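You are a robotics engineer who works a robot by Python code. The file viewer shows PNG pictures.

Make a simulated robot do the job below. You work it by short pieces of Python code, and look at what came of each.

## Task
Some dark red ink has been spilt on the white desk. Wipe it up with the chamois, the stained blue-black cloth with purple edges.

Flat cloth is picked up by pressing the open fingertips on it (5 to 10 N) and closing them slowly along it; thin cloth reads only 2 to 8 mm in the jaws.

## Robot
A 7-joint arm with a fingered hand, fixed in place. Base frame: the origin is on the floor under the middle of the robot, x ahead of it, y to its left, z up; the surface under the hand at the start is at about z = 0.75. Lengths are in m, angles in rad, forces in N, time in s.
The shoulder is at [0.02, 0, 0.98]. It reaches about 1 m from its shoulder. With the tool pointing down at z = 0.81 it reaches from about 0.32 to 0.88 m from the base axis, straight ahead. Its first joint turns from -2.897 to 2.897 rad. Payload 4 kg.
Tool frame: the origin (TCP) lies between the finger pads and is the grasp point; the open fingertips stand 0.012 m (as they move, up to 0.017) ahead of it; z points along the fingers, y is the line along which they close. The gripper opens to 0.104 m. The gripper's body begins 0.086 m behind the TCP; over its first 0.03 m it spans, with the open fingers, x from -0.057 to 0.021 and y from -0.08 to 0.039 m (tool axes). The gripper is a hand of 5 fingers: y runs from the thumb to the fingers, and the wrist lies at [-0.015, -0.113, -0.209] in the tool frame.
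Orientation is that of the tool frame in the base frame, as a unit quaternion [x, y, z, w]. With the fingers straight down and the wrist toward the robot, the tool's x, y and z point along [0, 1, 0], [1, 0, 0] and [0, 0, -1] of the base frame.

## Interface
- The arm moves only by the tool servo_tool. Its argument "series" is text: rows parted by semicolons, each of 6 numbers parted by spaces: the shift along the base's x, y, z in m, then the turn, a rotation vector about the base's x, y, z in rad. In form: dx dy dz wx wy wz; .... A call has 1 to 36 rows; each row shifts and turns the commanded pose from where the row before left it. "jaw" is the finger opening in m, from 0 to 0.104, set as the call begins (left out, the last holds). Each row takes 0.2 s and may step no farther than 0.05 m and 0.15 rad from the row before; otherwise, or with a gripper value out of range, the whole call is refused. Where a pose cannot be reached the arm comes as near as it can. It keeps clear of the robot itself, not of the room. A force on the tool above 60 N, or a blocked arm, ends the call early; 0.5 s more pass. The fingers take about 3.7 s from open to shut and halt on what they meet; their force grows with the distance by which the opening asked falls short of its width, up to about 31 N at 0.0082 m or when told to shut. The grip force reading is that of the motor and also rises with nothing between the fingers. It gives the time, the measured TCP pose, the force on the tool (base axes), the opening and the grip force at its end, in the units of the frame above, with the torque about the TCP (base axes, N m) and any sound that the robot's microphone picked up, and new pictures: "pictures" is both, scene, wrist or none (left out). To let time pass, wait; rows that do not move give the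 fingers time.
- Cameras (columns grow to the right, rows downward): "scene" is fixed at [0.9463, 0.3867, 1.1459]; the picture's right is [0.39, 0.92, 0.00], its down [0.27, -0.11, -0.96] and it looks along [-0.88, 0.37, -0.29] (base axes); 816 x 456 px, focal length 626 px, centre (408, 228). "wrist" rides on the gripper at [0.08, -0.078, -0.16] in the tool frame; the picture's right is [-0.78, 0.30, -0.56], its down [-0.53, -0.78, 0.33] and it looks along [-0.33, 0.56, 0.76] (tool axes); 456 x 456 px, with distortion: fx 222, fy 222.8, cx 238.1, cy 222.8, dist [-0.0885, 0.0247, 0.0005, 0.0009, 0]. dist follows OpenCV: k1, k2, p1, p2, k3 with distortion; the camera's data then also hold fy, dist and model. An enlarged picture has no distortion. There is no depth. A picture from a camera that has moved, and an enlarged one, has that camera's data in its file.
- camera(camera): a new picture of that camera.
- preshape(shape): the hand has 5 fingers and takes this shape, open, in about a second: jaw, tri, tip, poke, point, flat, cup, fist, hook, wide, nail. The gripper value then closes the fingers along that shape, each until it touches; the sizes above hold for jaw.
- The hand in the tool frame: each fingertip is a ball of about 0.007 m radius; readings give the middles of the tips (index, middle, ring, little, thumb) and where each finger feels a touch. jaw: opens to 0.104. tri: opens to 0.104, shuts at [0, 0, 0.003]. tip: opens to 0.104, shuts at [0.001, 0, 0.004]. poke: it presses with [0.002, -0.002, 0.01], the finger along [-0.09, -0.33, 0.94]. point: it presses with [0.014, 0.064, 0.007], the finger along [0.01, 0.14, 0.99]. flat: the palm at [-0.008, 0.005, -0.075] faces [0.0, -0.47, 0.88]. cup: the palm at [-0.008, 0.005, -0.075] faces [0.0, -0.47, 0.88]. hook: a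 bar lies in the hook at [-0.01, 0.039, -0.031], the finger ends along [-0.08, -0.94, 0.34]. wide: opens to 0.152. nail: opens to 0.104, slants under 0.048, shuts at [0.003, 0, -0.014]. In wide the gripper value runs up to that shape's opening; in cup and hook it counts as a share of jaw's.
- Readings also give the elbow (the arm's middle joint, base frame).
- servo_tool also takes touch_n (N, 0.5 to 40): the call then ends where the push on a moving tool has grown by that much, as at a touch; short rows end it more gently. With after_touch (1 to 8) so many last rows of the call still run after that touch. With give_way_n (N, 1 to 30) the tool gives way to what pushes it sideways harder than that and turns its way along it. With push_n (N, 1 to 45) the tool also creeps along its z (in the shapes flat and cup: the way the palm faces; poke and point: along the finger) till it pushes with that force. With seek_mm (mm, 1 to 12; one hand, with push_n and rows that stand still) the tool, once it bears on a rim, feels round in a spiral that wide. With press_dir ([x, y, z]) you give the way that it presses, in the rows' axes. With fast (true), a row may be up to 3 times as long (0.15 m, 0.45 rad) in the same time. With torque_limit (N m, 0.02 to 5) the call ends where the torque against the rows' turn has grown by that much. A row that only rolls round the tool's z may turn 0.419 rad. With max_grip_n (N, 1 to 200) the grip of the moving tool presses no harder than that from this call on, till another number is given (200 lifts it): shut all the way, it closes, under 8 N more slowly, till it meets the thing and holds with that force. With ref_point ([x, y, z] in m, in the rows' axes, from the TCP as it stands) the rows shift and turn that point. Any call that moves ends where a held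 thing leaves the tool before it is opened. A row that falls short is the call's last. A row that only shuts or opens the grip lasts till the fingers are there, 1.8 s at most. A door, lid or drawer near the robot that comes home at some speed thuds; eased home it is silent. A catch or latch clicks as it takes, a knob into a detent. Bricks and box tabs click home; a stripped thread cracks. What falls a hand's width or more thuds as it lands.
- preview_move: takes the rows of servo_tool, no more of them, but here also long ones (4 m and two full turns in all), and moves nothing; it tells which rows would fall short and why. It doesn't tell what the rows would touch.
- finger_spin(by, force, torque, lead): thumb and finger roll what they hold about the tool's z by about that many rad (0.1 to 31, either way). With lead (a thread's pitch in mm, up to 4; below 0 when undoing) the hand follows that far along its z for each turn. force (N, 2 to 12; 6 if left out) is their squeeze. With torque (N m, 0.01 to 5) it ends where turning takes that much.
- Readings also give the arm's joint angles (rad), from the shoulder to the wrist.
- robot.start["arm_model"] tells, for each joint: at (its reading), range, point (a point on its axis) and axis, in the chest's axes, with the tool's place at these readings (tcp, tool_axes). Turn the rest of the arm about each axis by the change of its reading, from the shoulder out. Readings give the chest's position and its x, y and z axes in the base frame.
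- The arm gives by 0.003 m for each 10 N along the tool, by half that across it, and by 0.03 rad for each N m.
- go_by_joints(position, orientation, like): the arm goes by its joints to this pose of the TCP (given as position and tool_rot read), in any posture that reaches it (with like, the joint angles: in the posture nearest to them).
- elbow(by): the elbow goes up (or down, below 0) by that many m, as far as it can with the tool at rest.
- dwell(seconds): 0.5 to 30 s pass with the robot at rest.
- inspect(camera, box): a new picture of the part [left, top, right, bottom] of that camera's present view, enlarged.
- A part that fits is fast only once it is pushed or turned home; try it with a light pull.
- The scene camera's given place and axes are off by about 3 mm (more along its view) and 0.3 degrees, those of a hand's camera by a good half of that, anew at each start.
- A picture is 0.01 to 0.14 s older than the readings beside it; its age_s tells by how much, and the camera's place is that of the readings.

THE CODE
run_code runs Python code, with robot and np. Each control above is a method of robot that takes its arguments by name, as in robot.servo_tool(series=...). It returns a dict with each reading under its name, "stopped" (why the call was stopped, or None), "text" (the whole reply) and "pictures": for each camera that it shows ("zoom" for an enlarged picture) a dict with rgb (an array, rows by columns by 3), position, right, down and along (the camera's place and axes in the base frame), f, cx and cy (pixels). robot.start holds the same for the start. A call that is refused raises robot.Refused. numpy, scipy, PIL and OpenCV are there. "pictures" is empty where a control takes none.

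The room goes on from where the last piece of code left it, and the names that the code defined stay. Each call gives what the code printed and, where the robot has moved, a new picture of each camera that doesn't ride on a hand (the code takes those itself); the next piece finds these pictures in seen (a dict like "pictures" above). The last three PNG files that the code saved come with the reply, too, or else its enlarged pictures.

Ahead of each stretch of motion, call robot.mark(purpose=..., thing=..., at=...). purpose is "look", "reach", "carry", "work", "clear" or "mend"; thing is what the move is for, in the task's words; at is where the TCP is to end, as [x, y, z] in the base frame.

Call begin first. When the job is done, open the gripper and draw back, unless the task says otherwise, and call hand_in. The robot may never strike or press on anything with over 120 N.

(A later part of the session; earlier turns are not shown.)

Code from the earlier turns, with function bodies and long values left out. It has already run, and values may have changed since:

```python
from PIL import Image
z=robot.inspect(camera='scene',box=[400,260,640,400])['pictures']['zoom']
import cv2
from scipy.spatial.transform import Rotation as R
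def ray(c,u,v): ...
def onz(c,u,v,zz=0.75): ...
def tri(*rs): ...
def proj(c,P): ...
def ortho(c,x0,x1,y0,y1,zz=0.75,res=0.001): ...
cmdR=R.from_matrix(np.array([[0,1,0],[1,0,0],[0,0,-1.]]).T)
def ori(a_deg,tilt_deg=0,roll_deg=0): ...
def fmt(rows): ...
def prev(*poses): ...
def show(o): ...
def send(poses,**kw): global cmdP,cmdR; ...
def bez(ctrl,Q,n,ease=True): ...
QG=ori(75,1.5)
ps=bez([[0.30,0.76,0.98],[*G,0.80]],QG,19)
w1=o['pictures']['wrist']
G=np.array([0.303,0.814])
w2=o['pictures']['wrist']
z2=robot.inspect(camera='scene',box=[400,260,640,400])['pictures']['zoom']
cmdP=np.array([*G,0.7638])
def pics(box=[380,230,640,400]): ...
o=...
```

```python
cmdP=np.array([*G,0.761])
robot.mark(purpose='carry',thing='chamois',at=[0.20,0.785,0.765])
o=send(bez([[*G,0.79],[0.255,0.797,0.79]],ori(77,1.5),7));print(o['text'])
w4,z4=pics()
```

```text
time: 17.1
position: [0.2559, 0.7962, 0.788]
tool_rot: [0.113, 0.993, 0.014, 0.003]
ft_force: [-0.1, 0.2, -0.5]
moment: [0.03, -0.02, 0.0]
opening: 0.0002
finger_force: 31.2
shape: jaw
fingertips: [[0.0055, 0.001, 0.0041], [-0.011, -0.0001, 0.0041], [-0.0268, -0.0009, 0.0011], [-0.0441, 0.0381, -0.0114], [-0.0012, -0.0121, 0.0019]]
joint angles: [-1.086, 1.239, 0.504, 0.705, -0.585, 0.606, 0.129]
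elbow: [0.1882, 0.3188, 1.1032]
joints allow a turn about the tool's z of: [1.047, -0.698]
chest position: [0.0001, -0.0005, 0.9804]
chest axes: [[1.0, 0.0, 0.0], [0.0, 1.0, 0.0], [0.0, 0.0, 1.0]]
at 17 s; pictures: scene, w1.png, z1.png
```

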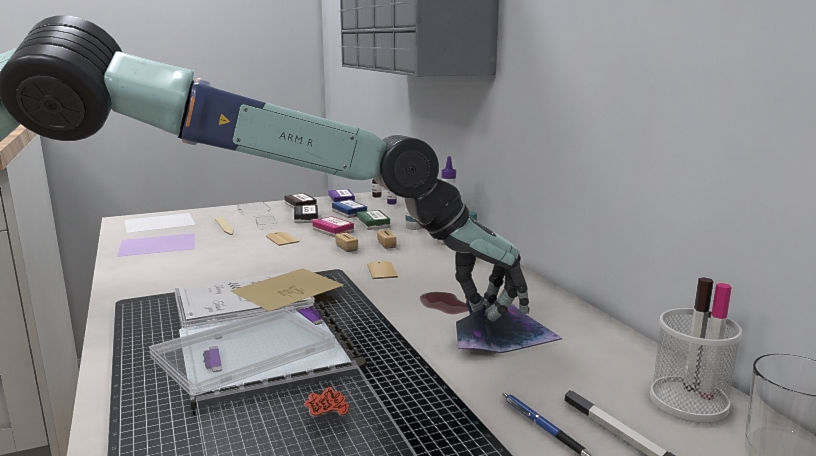

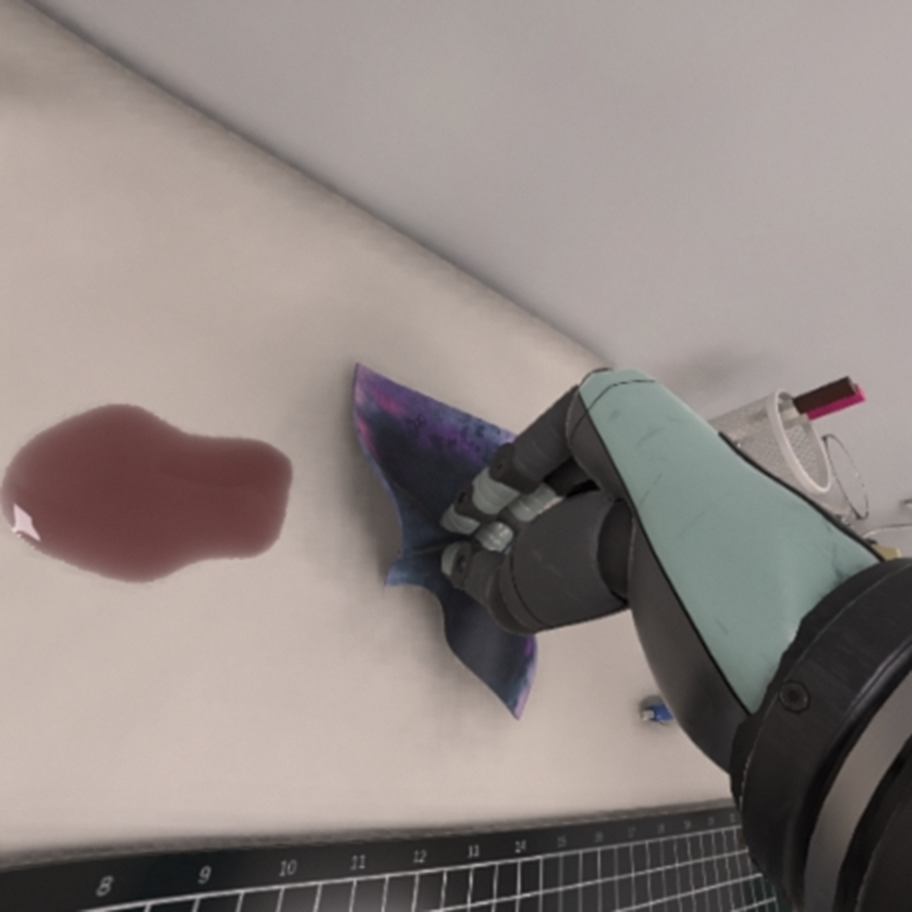

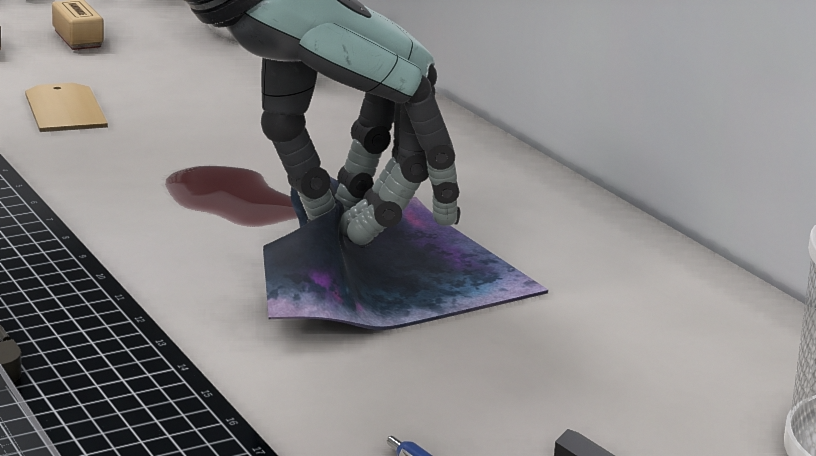

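```python
im=w4['rgb'].astype(int)
m=((im[...,0]-im[...,1])>28)&(im[...,0]<170)
m[:,160:]=0;m[:190]=0;m[300:]=0
c=max(cv2.findContours(m.astype(np.uint8),cv2.RETR_EXTERNAL,cv2.CHAIN_APPROX_NONE)[0],key=len)[:,0]
ink=np.array([onz(w4,u+.5,v+.5)[:2] for u,v in c]);print(ink.min(0),ink.max(0),cv2.contourArea((ink*1000).astype(np.float32)));print(ink[::20])
O=ortho(w4,-0.05,0.45,0.65,1.0,res=0.0005).copy()
for x in np.arange(0,0.45,0.05):
    u=int((x+0.05)/0.0005);cv2.line(O,(u,0),(u,700),(0,200,0),1);cv2.putText(O,'%.2f'%x,(u+2,12),0,0.4,(255,255,0))
for y in np.arange(0.7,1,0.05):
    v=int((1-y)/0.0005);cv2.line(O,(0,v),(1000,v),(0,200,0),1);cv2.putText(O,'%.2f'%y,(2,v-2),0,0.4,(255,255,0))
Image.fromarray(O).save('o1.png')
print(prev(([0.14,0.78,0.763],ori(80,1.5)),([0.08,0.83,0.763],ori(80,1.5)),([0.2,0.83,0.763],ori(80,1.5)),([0.08,0.74,0.763],ori(80,1.5)))['text'])
```

```text
[0.095 0.754] [0.1852 0.8181] 4337.659106445033
[[0.1104 0.8116]
 [0.1021 0.8007]
 [0.096  0.7891]
 [0.0967 0.7748]
 [0.1028 0.7689]
 [0.112  0.7597]
 [0.1233 0.7558]
 [0.136  0.7541]
 [0.1479 0.7562]
 [0.1582 0.7655]
 [0.1713 0.7704]
 [0.1845 0.7789]
 [0.1843 0.7966]
 [0.1798 0.8143]
 [0.1617 0.8162]
 [0.1467 0.8121]
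 [0.1311 0.8123]
 [0.1157 0.814 ]]
every row is in reach
fingertips at the last pose, as now bent (base frame): [[0.074, 0.742, 0.757], [0.091, 0.738, 0.756], [0.107, 0.735, 0.759], [0.129, 0.769, 0.773], [0.079, 0.728, 0.758]]
at 17 s; pictures: scene, o1.png
```

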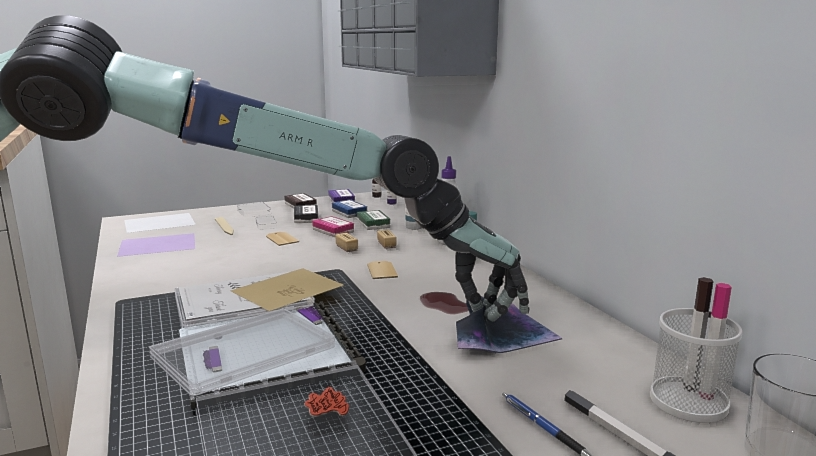

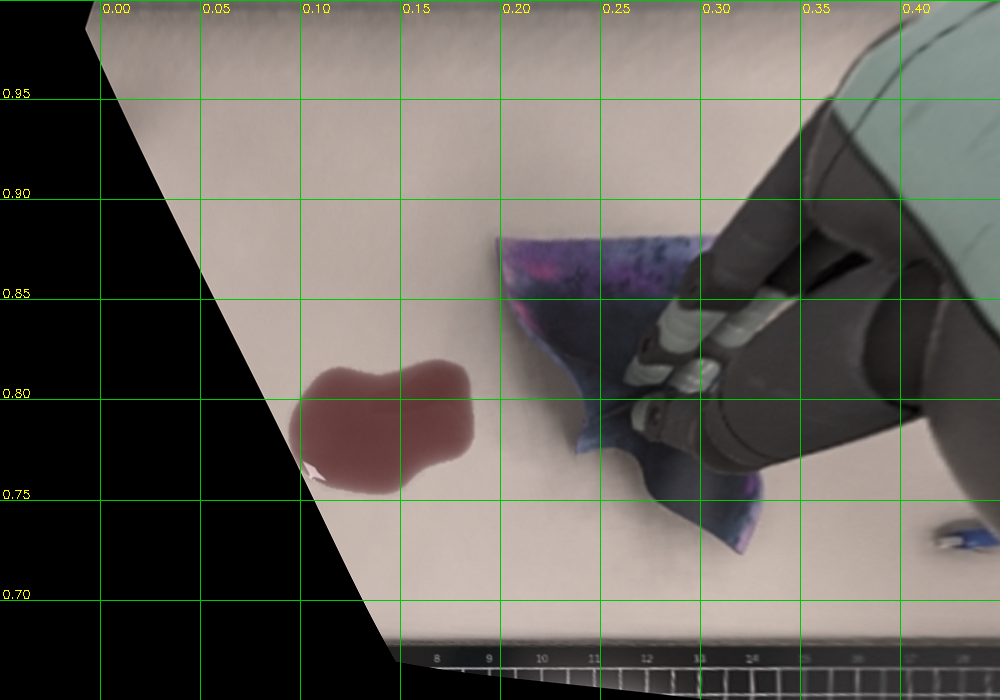

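```python
QW=ori(80,1.5)
robot.mark(purpose='carry',thing='chamois',at=[0.165,0.822,0.764])
o=send(bez([[0.17,0.822,0.795],[0.165,0.822,0.766]],QW,8));show(o)
robot.mark(purpose='work',thing='dark red ink',at=[0.160,0.760,0.763])
o=send([(cmdP,cmdR)]*4+bez([[0.160,0.760,cmdP[2]]],QW,12),push_n=5);print(o['text'])
w5,z5=pics()
```

```text
{'stopped': None, 'time': 19.2, 'position': [0.1656, 0.8226, 0.7644], 'tool_rot': [0.087, 0.996, 0.015, 0.002], 'ft_force': [0.9, 0.2, 1.7], 'moment': [0.01, -0.01, 0.0], 'opening': 0.0002, 'finger_force': 30.7, 'joint angles': [-1.227, 1.271, 0.452, 0.691, -0.6, 0.579, 0.22]}
time: 22.8
position: [0.1588, 0.7615, 0.7634]
tool_rot: [0.086, 0.996, 0.016, 0.001]
ft_force: [-0.3, 1.0, 5.3]
moment: [0.01, -0.04, 0.02]
opening: 0.0002
finger_force: 31.0
shape: jaw
fingertips: [[0.0055, 0.001, 0.0041], [-0.011, -0.0001, 0.0041], [-0.0268, -0.0009, 0.0011], [-0.0441, 0.0381, -0.0114], [-0.0012, -0.0121, 0.0019]]
joint angles: [-1.183, 1.084, 0.365, 1.066, -0.621, 0.387, 0.353]
elbow: [0.1473, 0.3126, 1.1587]
joints allow a turn about the tool's z of: [1.571, -1.222]
chest position: [0.0001, -0.0006, 0.9804]
chest axes: [[1.0, 0.0, 0.0], [0.0, 1.0, 0.0001], [0.0, -0.0001, 1.0]]
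at 23 s; pictures: scene, w1.png, z1.png
```

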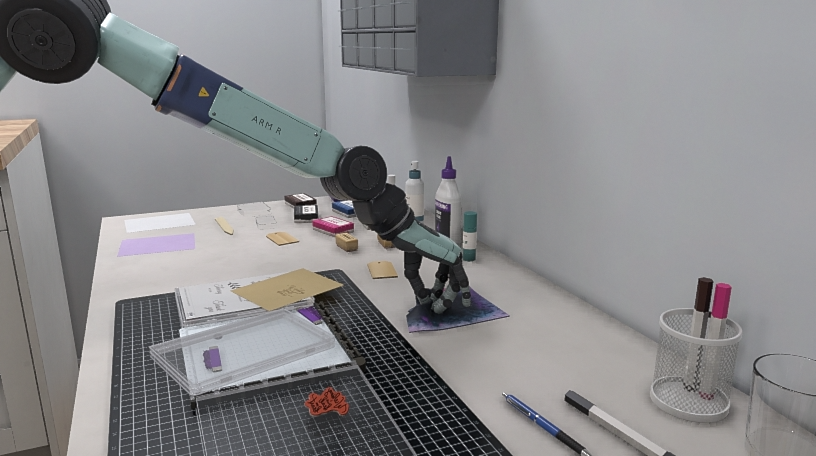

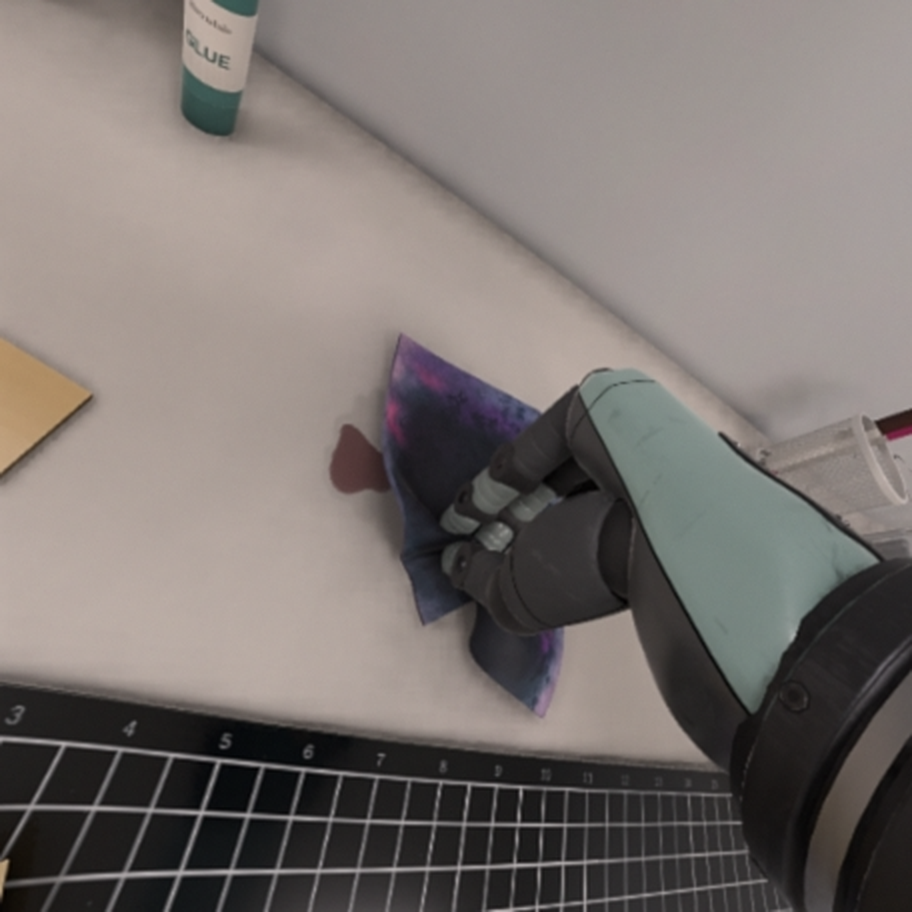

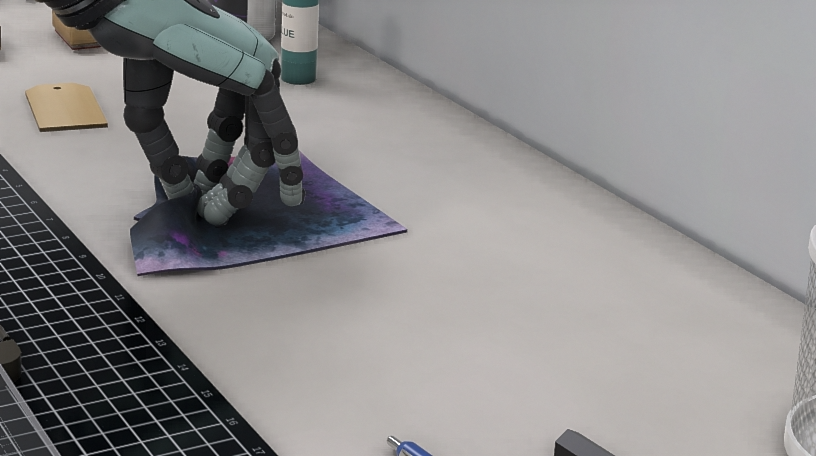

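```python
print('tag',onz(w5,46,198),'glue',onz(w5,110,67),'corner',onz(w5,200,167),'ink',onz(w5,165,235),onz(w5,173,212),onz(w5,175,246))
from scipy.interpolate import CubicSpline
def curve(pts,step=0.007,Q=None):
    P=np.array([cmdP[:2]]+[np.array(p) for p in pts]);t=np.r_[0,np.cumsum(np.linalg.norm(np.diff(P,axis=0),axis=1))]
    D=CubicSpline(t,P,bc_type='natural')(np.linspace(0,t[-1],1000));S=np.r_[0,np.cumsum(np.linalg.norm(np.diff(D,axis=0),axis=1))]
    n=min(36,int(np.ceil(S[-1]/step)));u=np.linspace(0,S[-1],n+1)[1:]
    print(n,S[-1],D.min(0),D.max(0))
    return [([np.interp(x,S,D[:,0]),np.interp(x,S,D[:,1]),cmdP[2]],cmdR) for x in u]
robot.mark(purpose='work',thing='dark red ink',at=[0.092,0.755,0.763])
o=send(curve([(0.143,0.751),(0.127,0.765),(0.126,0.79),(0.124,0.812),(0.108,0.824),(0.092,0.812),(0.090,0.785),(0.092,0.755)],0.006),push_n=5);print(o['text'])
w6,z6=pics([340,230,600,400])
```

```text
tag [0.0151 0.762  0.75  ] glue [-0.0102  0.9147  0.75  ] corner [0.1097 0.8549 0.75  ] ink [0.0992 0.7698 0.75  ] [0.0992 0.7927 0.75  ] [0.1099 0.7639 0.75  ]
32 0.18912318488428548 [0.089 0.751] [0.16  0.824]
time: 29.6
position: [0.0906, 0.7568, 0.764]
tool_rot: [0.086, 0.996, 0.016, 0.001]
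ft_force: [1.0, 2.5, 5.7]
moment: [0.0, -0.03, -0.01]
opening: 0.0002
finger_force: 31.1
shape: jaw
fingertips: [[0.0055, 0.001, 0.0041], [-0.011, -0.0001, 0.0041], [-0.0268, -0.0009, 0.0011], [-0.0441, 0.0381, -0.0114], [-0.0012, -0.0121, 0.0019]]
joint angles: [-1.337, 1.031, 0.246, 1.143, -0.628, 0.349, 0.515]
elbow: [0.097, 0.3159, 1.1748]
joints allow a turn about the tool's z of: [1.571, -1.396]
chest position: [0.0001, -0.0006, 0.9804]
chest axes: [[1.0, 0.0, 0.0], [0.0, 1.0, 0.0001], [0.0, -0.0001, 1.0]]
at 30 s; pictures: scene, w1.png, z1.png
```

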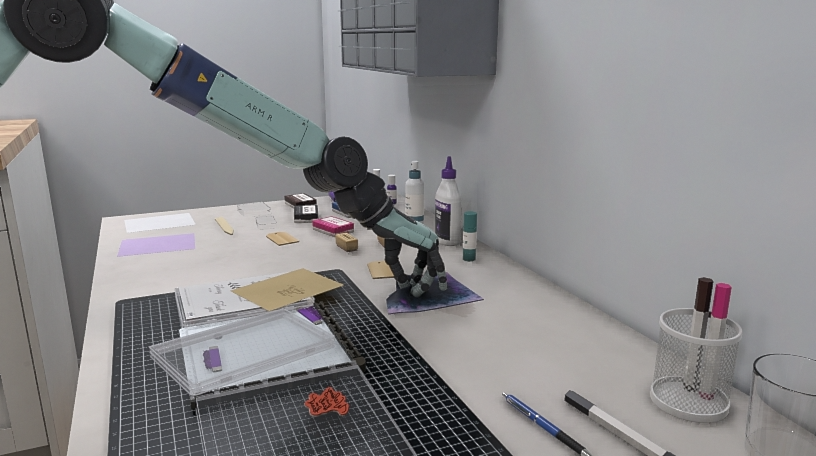

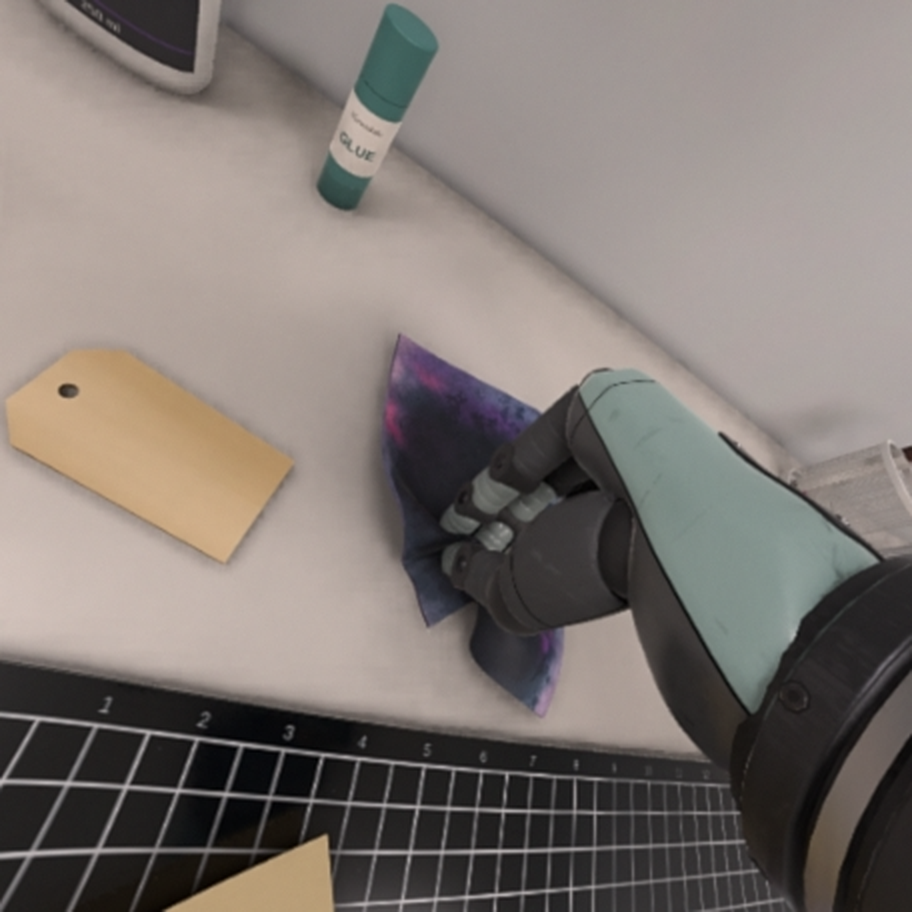

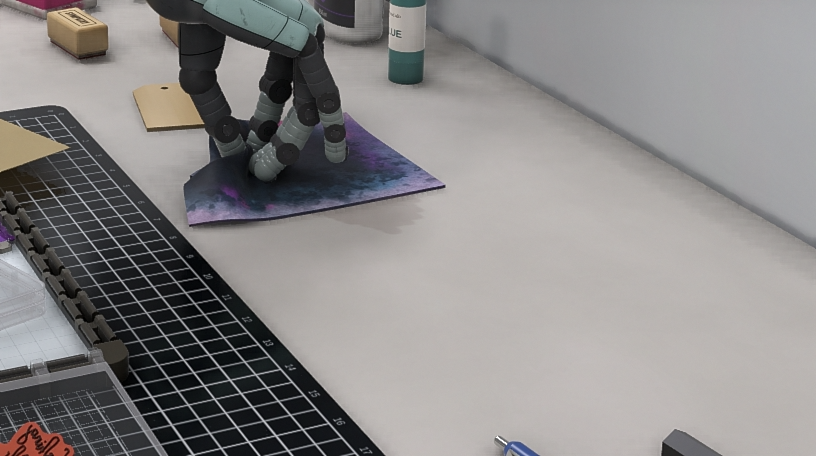

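```python
zz=robot.inspect(camera='scene',box=[400,275,500,331])['pictures']['zoom']
Image.fromarray(zz['rgb']).save('z1.png')
def enh(im,g=5):
    f=cv2.GaussianBlur(im.astype(np.float32),(0,0),1);md=np.median(f.reshape(-1,3),0)
    return np.clip((f-md)*g+150,0,255).astype(np.uint8)
Image.fromarray(enh(zz['rgb'])).save('z2.png')
print(zz['rgb'][280:300,400:480].mean((0,1)),zz['rgb'][340:360,400:480].mean((0,1)))
```

```text
[143.2519 136.5725 133.265 ] [156.6456 151.9425 149.2   ]
at 30 s; pictures: z1.png, z2.png
```

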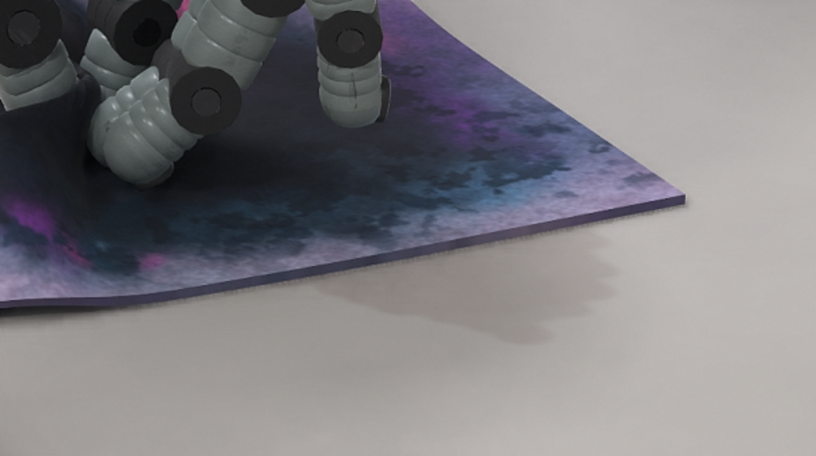

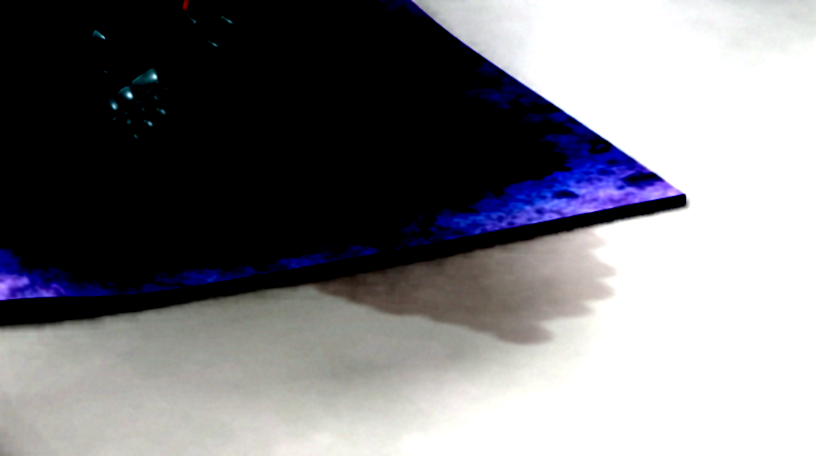

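```python
print([onz(zz,*p)[:2]+[0.009,-0.007] for p in [(320,290),(535,342),(612,293),(600,235)]])
robot.mark(purpose='work',thing='dark red ink',at=[0.235,0.795,0.763])
o=send(curve([(0.104,0.752),(0.112,0.768),(0.112,0.79),(0.114,0.812),(0.128,0.824),(0.142,0.812),(0.144,0.79),(0.146,0.768),(0.160,0.757),(0.173,0.77),(0.176,0.795),(0.186,0.815),(0.21,0.81),(0.235,0.795)],0.007),push_n=8);print(o['text'])
w7,z7=pics([380,255,560,356])
Image.fromarray(enh(ortho(w7,0.03,0.33,0.68,0.92,res=0.0004))).save('o1.png')
```

```text
[array([0.1648, 0.7667]), array([0.2009, 0.793 ]), array([0.1874, 0.8164]), array([0.1628, 0.8273])]
36 0.30007007809950753 [0.092  0.7517] [0.235 0.824]
time: 37.3
position: [0.2323, 0.7973, 0.7636]
tool_rot: [0.086, 0.996, 0.016, 0.001]
ft_force: [-2.8, 1.8, 8.5]
moment: [-0.03, -0.03, 0.0]
opening: 0.0002
finger_force: 30.9
shape: jaw
fingertips: [[0.0055, 0.001, 0.0041], [-0.011, -0.0001, 0.0041], [-0.0268, -0.0009, 0.0011], [-0.0441, 0.0381, -0.0114], [-0.0012, -0.0121, 0.0019]]
joint angles: [-1.105, 1.25, 0.475, 0.752, -0.532, 0.539, 0.08]
elbow: [0.1829, 0.3208, 1.1001]
joints allow a turn about the tool's z of: [1.047, -0.698]
chest position: [0.0, -0.0007, 0.9804]
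chest axes: [[1.0, 0.0, 0.0001], [0.0, 1.0, 0.0002], [-0.0001, -0.0002, 1.0]]
at 37 s; pictures: scene, w1.png, z1.png, o1.png
```

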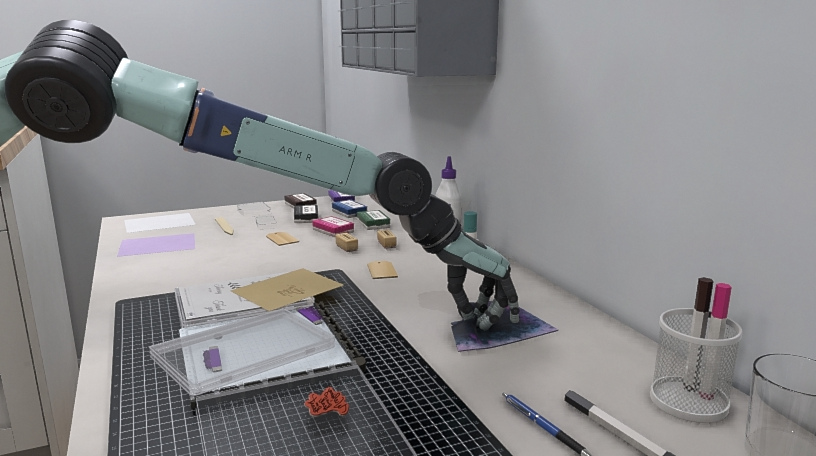

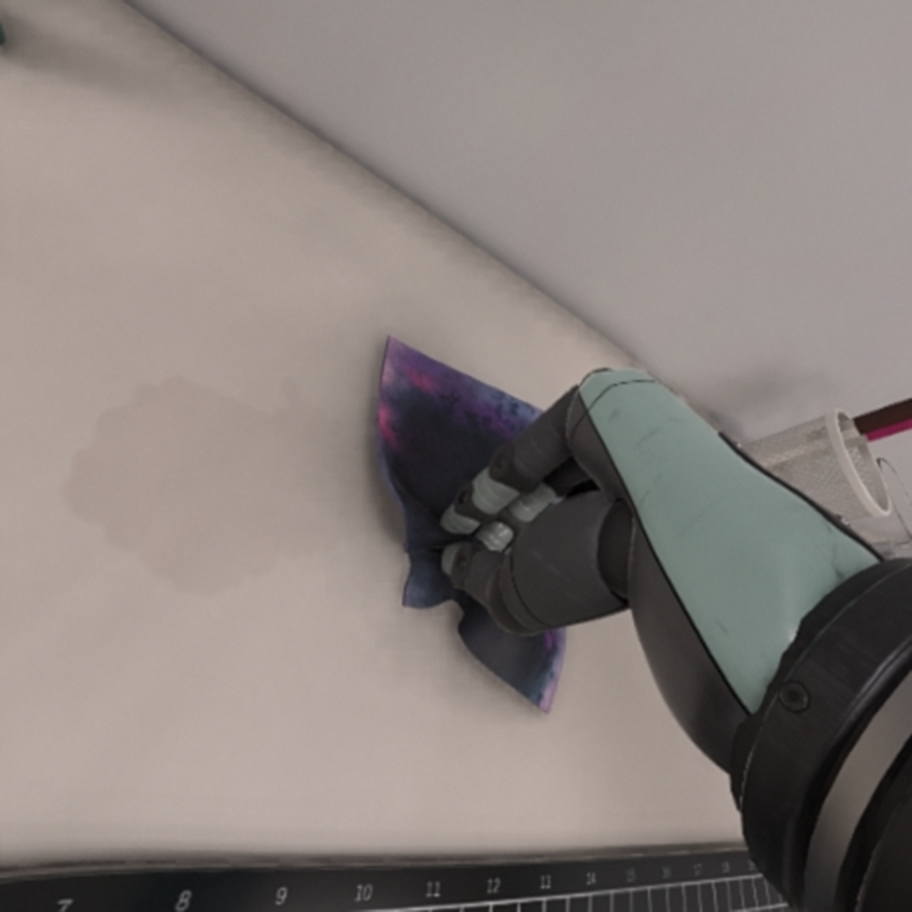

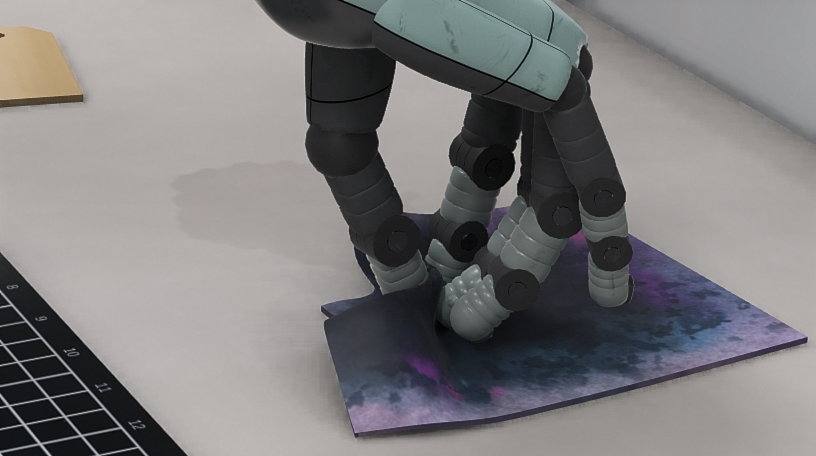

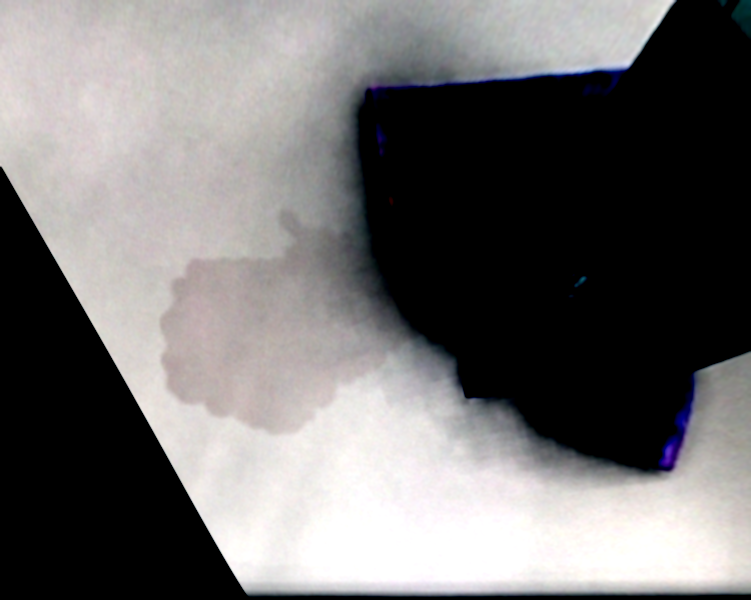

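```python
def prof(c,p0,p1,n=15,wd=0.004):
    p0=np.array(p0);p1=np.array(p1);d=(p1-p0)/np.linalg.norm(p1-p0);nn=np.array([-d[1],d[0]])
    out=[]
    for t in np.linspace(0,1,n):
        P=np.array([[*(p0+t*(p1-p0)+k*nn),0.75] for k in np.linspace(-wd,wd,15)])
        uv=proj(c,P).astype(np.float32)
        out.append(cv2.remap(c['rgb'].astype(np.float32),uv[None,:,0]-.5,uv[None,:,1]-.5,cv2.INTER_LINEAR).mean((0,1)))
    return np.array(out)
np.set_printoptions(precision=1,suppress=True,linewidth=200)
print('w5',prof(w5,(0.108,0.828),(0.108,0.800),wd=0.002).T)
print('w7',prof(w7,(0.108,0.828),(0.108,0.800),wd=0.002).T)
print('w7',prof(w7,(0.125,0.83),(0.125,0.802)).T)
print('w7',prof(w7,(0.142,0.733),(0.142,0.761)).T)
print('w7',prof(w7,(0.082,0.78),(0.11,0.78)).T)
print('zz',prof(zz,(0.183,0.775),(0.163,0.795)).T)
print('z7',prof(z7,(0.162,0.755),(0.142,0.775)).T)
np.set_printoptions(precision=4,suppress=True)
Image.fromarray(enh(ortho(w5,0.03,0.33,0.68,0.92,res=0.0004),3)).save('o1.png')
z8=robot.inspect(camera='scene',box=[400,275,500,331])['pictures']['zoom']
Image.fromarray(z8['rgb']).save('z1.png')
```

```text
w5 [[118.8 120.2 122.  121.5 121.5 116.9 111.5 111.4 113.8 115.8 116.2 117.6 119.8 122.2 124.1]
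 [108.2 109.9 111.5 111.3 111.3 107.8 102.4 103.2 104.7 105.9 107.1 108.6 110.8 112.7 113.9]
 [105.3 106.7 108.4 108.  107.7 104.1  99.   99.2 100.7 102.1 103.1 103.8 105.7 108.2 110.3]]
w7 [[171.  172.3 172.3 172.5 171.6 171.4 167.9 166.7 167.3 166.4 167.2 166.6 167.3 168.8 169.3]
 [157.  157.8 157.8 158.  157.1 157.4 152.2 150.7 151.4 151.2 151.4 151.7 151.8 152.8 153.2]
 [150.2 151.  151.2 150.9 150.8 150.8 146.2 144.7 144.5 144.  144.3 144.2 145.5 146.5 147. ]]
w7 [[169.2 169.4 169.2 169.4 170.  169.3 169.1 165.7 165.9 166.1 166.5 166.  166.1 166.6 166.6]
 [155.4 155.9 155.7 155.8 156.6 156.6 156.1 152.  151.5 151.6 151.6 151.6 151.7 151.9 151.6]
 [148.1 148.3 148.4 148.3 148.5 148.8 148.5 144.2 144.3 144.5 145.2 144.4 144.5 144.8 145.3]]
w7 [[179.2 178.7 178.9 179.  179.1 179.  178.5 174.  172.6 172.  171.9 171.3 171.7 171.1 170.6]
 [165.9 165.5 165.5 165.7 165.2 165.4 165.1 160.  157.9 157.8 157.4 157.  156.9 156.6 156.2]
 [158.7 157.8 158.3 158.7 158.4 158.6 158.1 152.8 150.8 150.4 150.1 149.9 150.1 149.7 149.3]]
w7 [[174.7 175.1 174.3 175.  175.2 175.1 174.4 170.7 168.8 169.  169.6 169.2 169.  169.  169.2]
 [161.  161.4 160.9 161.4 161.6 161.8 160.4 155.8 153.7 154.1 153.9 154.3 153.9 154.2 154.6]
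 [153.6 153.7 153.9 154.1 154.3 154.  153.  148.5 146.4 147.  147.3 146.8 146.8 147.  147. ]]
zz [[156.1 155.9 154.6 154.1 153.7 153.8 153.5 146.7 143.6 143.3 143.3 144.  143.9 143.1 143.2]
 [151.  151.2 150.2 150.2 150.1 149.8 149.1 140.7 136.9 136.2 136.4 137.1 137.4 136.4 136.7]
 [148.4 148.  147.4 147.1 147.  146.6 145.9 137.3 133.5 133.  133.  133.6 134.1 133.2 133.3]]
z7 [[179.7 179.1 178.9 179.  179.  179.5 179.1 178.9 176.7 172.4 171.8 171.6 170.  169.6 169.1]
 [175.8 175.  175.  175.1 175.2 175.  174.9 174.9 171.8 166.9 166.2 165.5 164.3 164.2 163.6]
 [173.8 172.9 172.6 172.7 173.  173.  172.9 173.1 169.6 164.7 164.2 163.7 162.4 161.9 161.3]]
at 37 s; pictures: o1.png, z1.png
```

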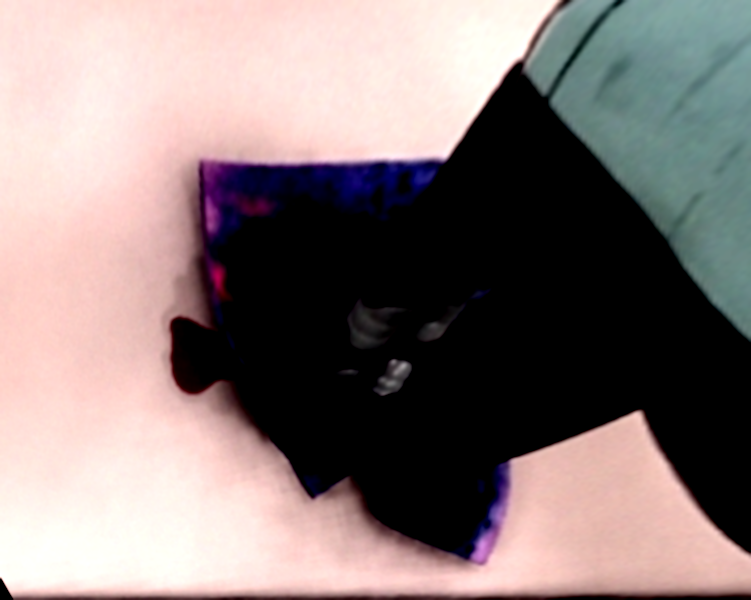

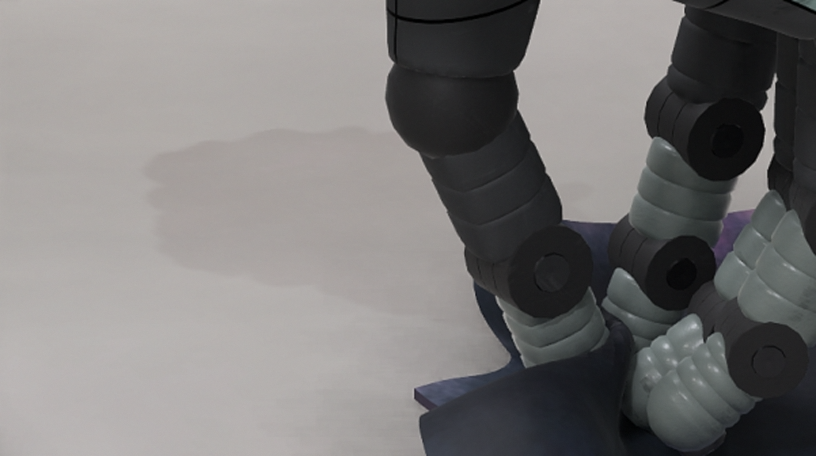

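```python
def con(c):
    r=[]
    for a,b in [((0.108,0.828),(0.108,0.800)),((0.125,0.83),(0.125,0.802)),((0.142,0.733),(0.142,0.761)),((0.082,0.78),(0.11,0.78))]:
        p=prof(c,a,b)[:,1];r.append(round(100*(1-p[9:12].mean()/p[2:5].mean()),1))
    return r
o=robot.dwell(seconds=4);show(o)
w8,z8=pics([400,275,500,331])
print(con(w7),con(w8))
Image.fromarray(enh(ortho(w8,0.03,0.33,0.68,0.92,res=0.0004))).save('o1.png')
```

```text
{'stopped': None, 'time': 41.3, 'position': [0.2325, 0.7971, 0.7636], 'tool_rot': [0.086, 0.996, 0.016, 0.001], 'ft_force': [-2.5, 2.2, 8.2], 'moment': [-0.03, -0.03, -0.01], 'opening': 0.0002, 'finger_force': 30.7, 'joint angles': [-1.105, 1.25, 0.475, 0.752, -0.532, 0.539, 0.08]}
[np.float32(3.8), np.float32(2.8), np.float32(4.9), np.float32(4.4)] [np.float32(2.2), np.float32(1.5), np.float32(3.6), np.float32(3.0)]
at 41 s; pictures: scene, w1.png, z1.png, o1.png
```

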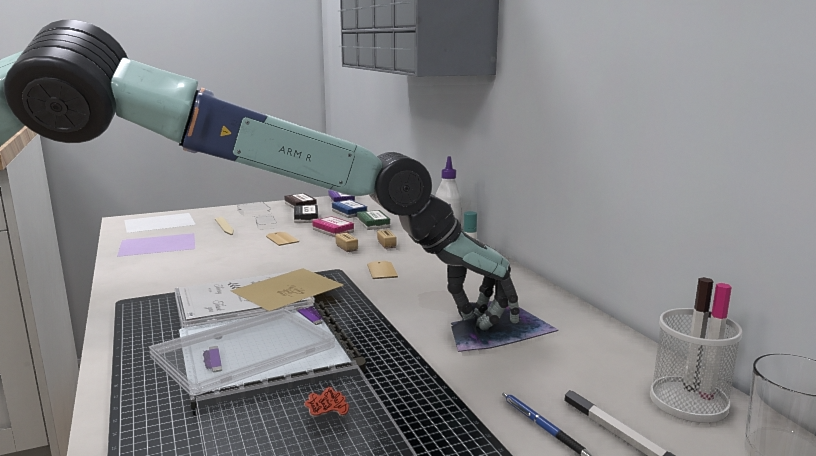

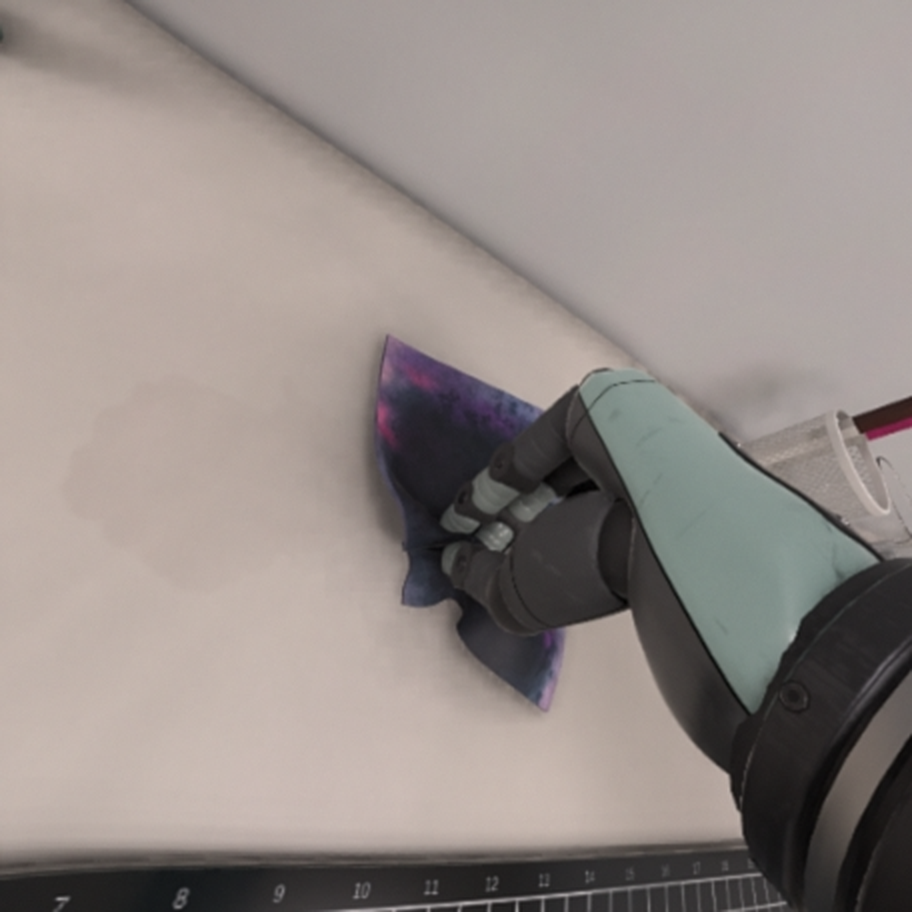

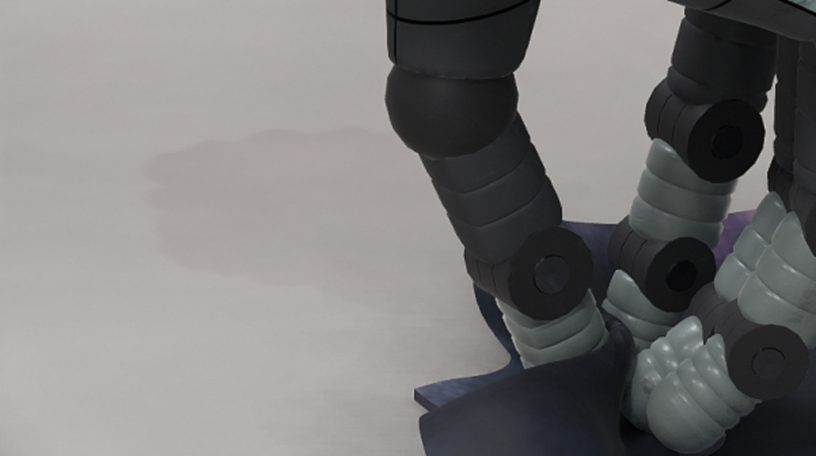

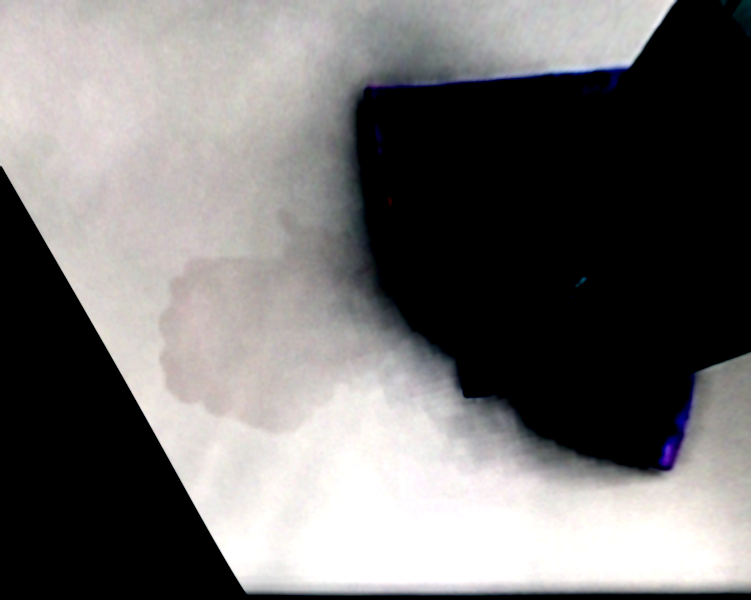

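```python
cmdP=np.array([0.235,0.795,0.7612])
H=np.array([0.300,0.813])
robot.mark(purpose='carry',thing='chamois',at=[*H,0.765])
o=send(bez([[0.237,0.795,0.795],[*H,0.795],[*H,0.7645]],QW,10));print(o['text'])
w9,z9=pics()
Image.fromarray(enh(ortho(w9,0.03,0.43,0.68,0.95,res=0.0005),3)).save('o1.png')
```

```text
time: 43.6
position: [0.2998, 0.8126, 0.7629]
tool_rot: [0.086, 0.996, 0.014, 0.001]
ft_force: [-1.4, 0.1, 4.0]
moment: [-0.05, 0.02, -0.03]
opening: 0.0002
finger_force: 30.7
shape: jaw
fingertips: [[0.0055, 0.001, 0.0041], [-0.011, -0.0001, 0.0041], [-0.0268, -0.0009, 0.0011], [-0.0441, 0.0381, -0.0114], [-0.0012, -0.0121, 0.0019]]
joint angles: [-1.087, 1.417, 0.567, 0.396, -0.475, 0.719, -0.148]
elbow: [0.192, 0.3332, 1.0388]
joints allow a turn about the tool's z of: [0.873, -0.175]
chest position: [0.0001, -0.0006, 0.9804]
chest axes: [[1.0, 0.0, 0.0], [0.0, 1.0, 0.0001], [0.0, -0.0001, 1.0]]
at 44 s; pictures: scene, w1.png, z1.png, o1.png
```

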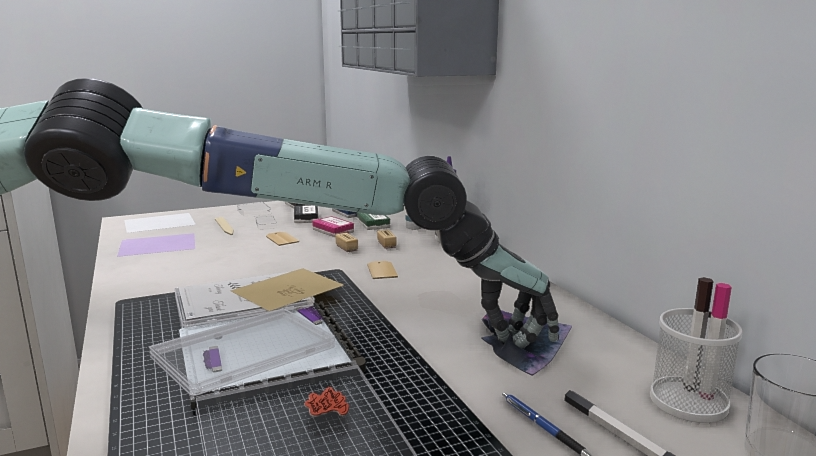

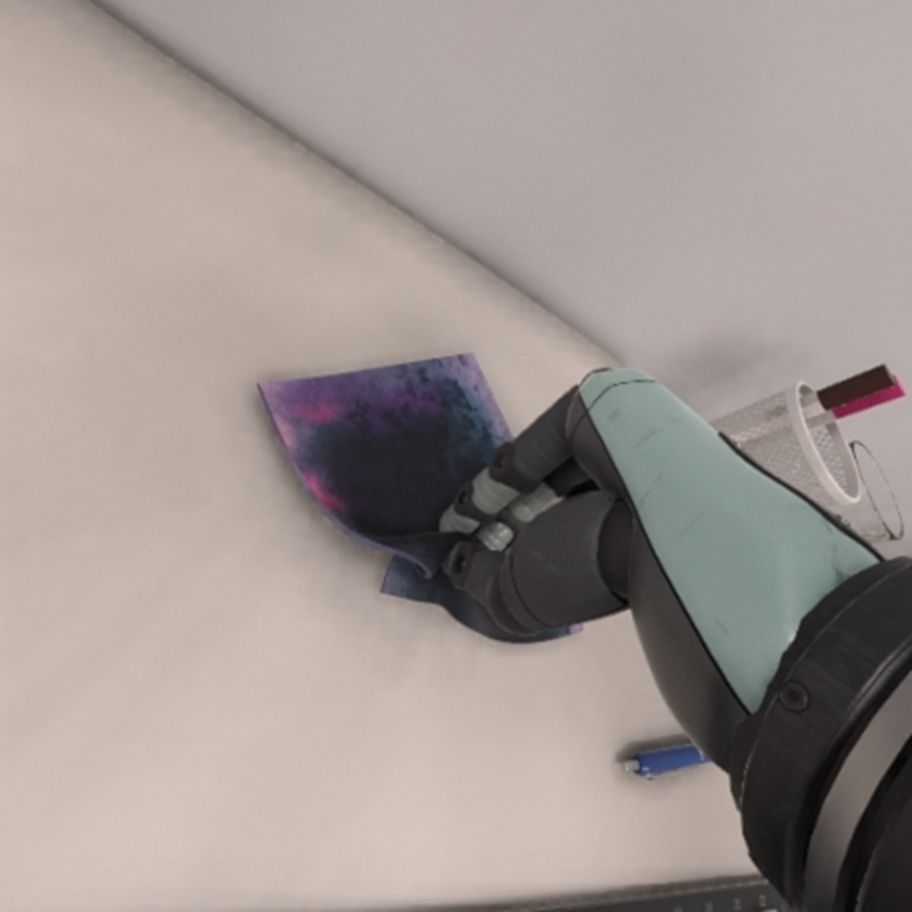

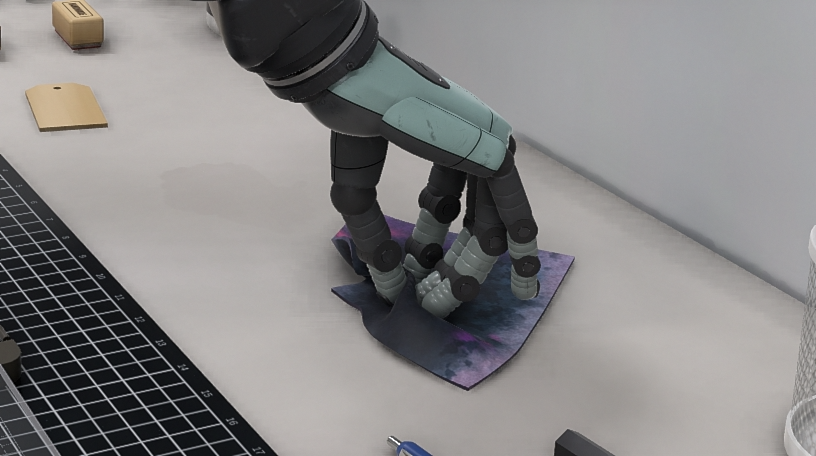

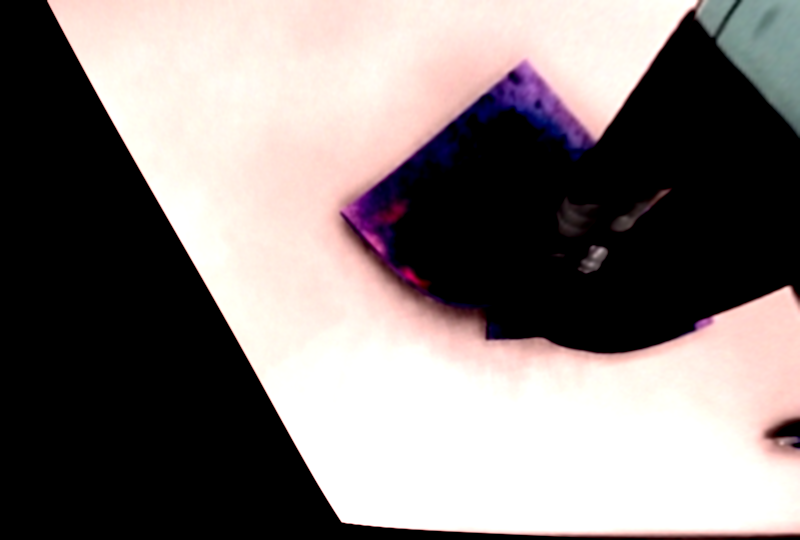

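```python
robot.mark(purpose='clear',thing='chamois',at=[0.265,0.72,0.92])
o=send([(cmdP,cmdR)]*3,jaw=0.07,pictures='wrist');show(o)
Image.fromarray(o['pictures']['wrist']['rgb']).resize((912,912),Image.LANCZOS).save('w0.png')
if o['opening']>0.045:
    o=send(bez([[0.298,0.808,0.86],[0.265,0.72,0.92]],QW,10),jaw=0.104);print(o['text'])
w10,z10=pics()
```

```text
{'stopped': None, 'time': 45.5, 'position': [0.2998, 0.8121, 0.7632], 'tool_rot': [0.087, 0.996, 0.012, 0.001], 'ft_force': [-0.4, 1.8, 3.2], 'moment': [-0.12, 0.03, 0.01], 'opening': 0.0619, 'finger_force': 0.4, 'joint angles': [-1.089, 1.419, 0.567, 0.389, -0.475, 0.728, -0.148]}
time: 48.2
position: [0.263, 0.7209, 0.9176]
tool_rot: [0.086, 0.996, 0.014, 0.001]
ft_force: [0.2, -0.1, 0.8]
moment: [0.04, -0.02, 0.01]
opening: 0.0976
finger_force: 0.0
shape: jaw
fingertips: [[0.0061, 0.0589, 0.0025], [-0.0119, 0.0588, 0.0043], [-0.0266, 0.0598, 0.0001], [-0.0425, 0.0567, -0.0189], [0.0002, -0.0593, 0.0022]]
joint angles: [-0.927, 0.894, 0.546, 1.031, -0.44, 0.642, 0.012]
elbow: [0.1979, 0.2361, 1.2183]
joints allow a turn about the tool's z of: [1.571, -1.047]
chest position: [0.0001, -0.0005, 0.9804]
chest axes: [[1.0, 0.0, 0.0], [0.0, 1.0, 0.0], [0.0, 0.0, 1.0]]
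at 49 s; pictures: scene, w0.png, w1.png, z1.png
```

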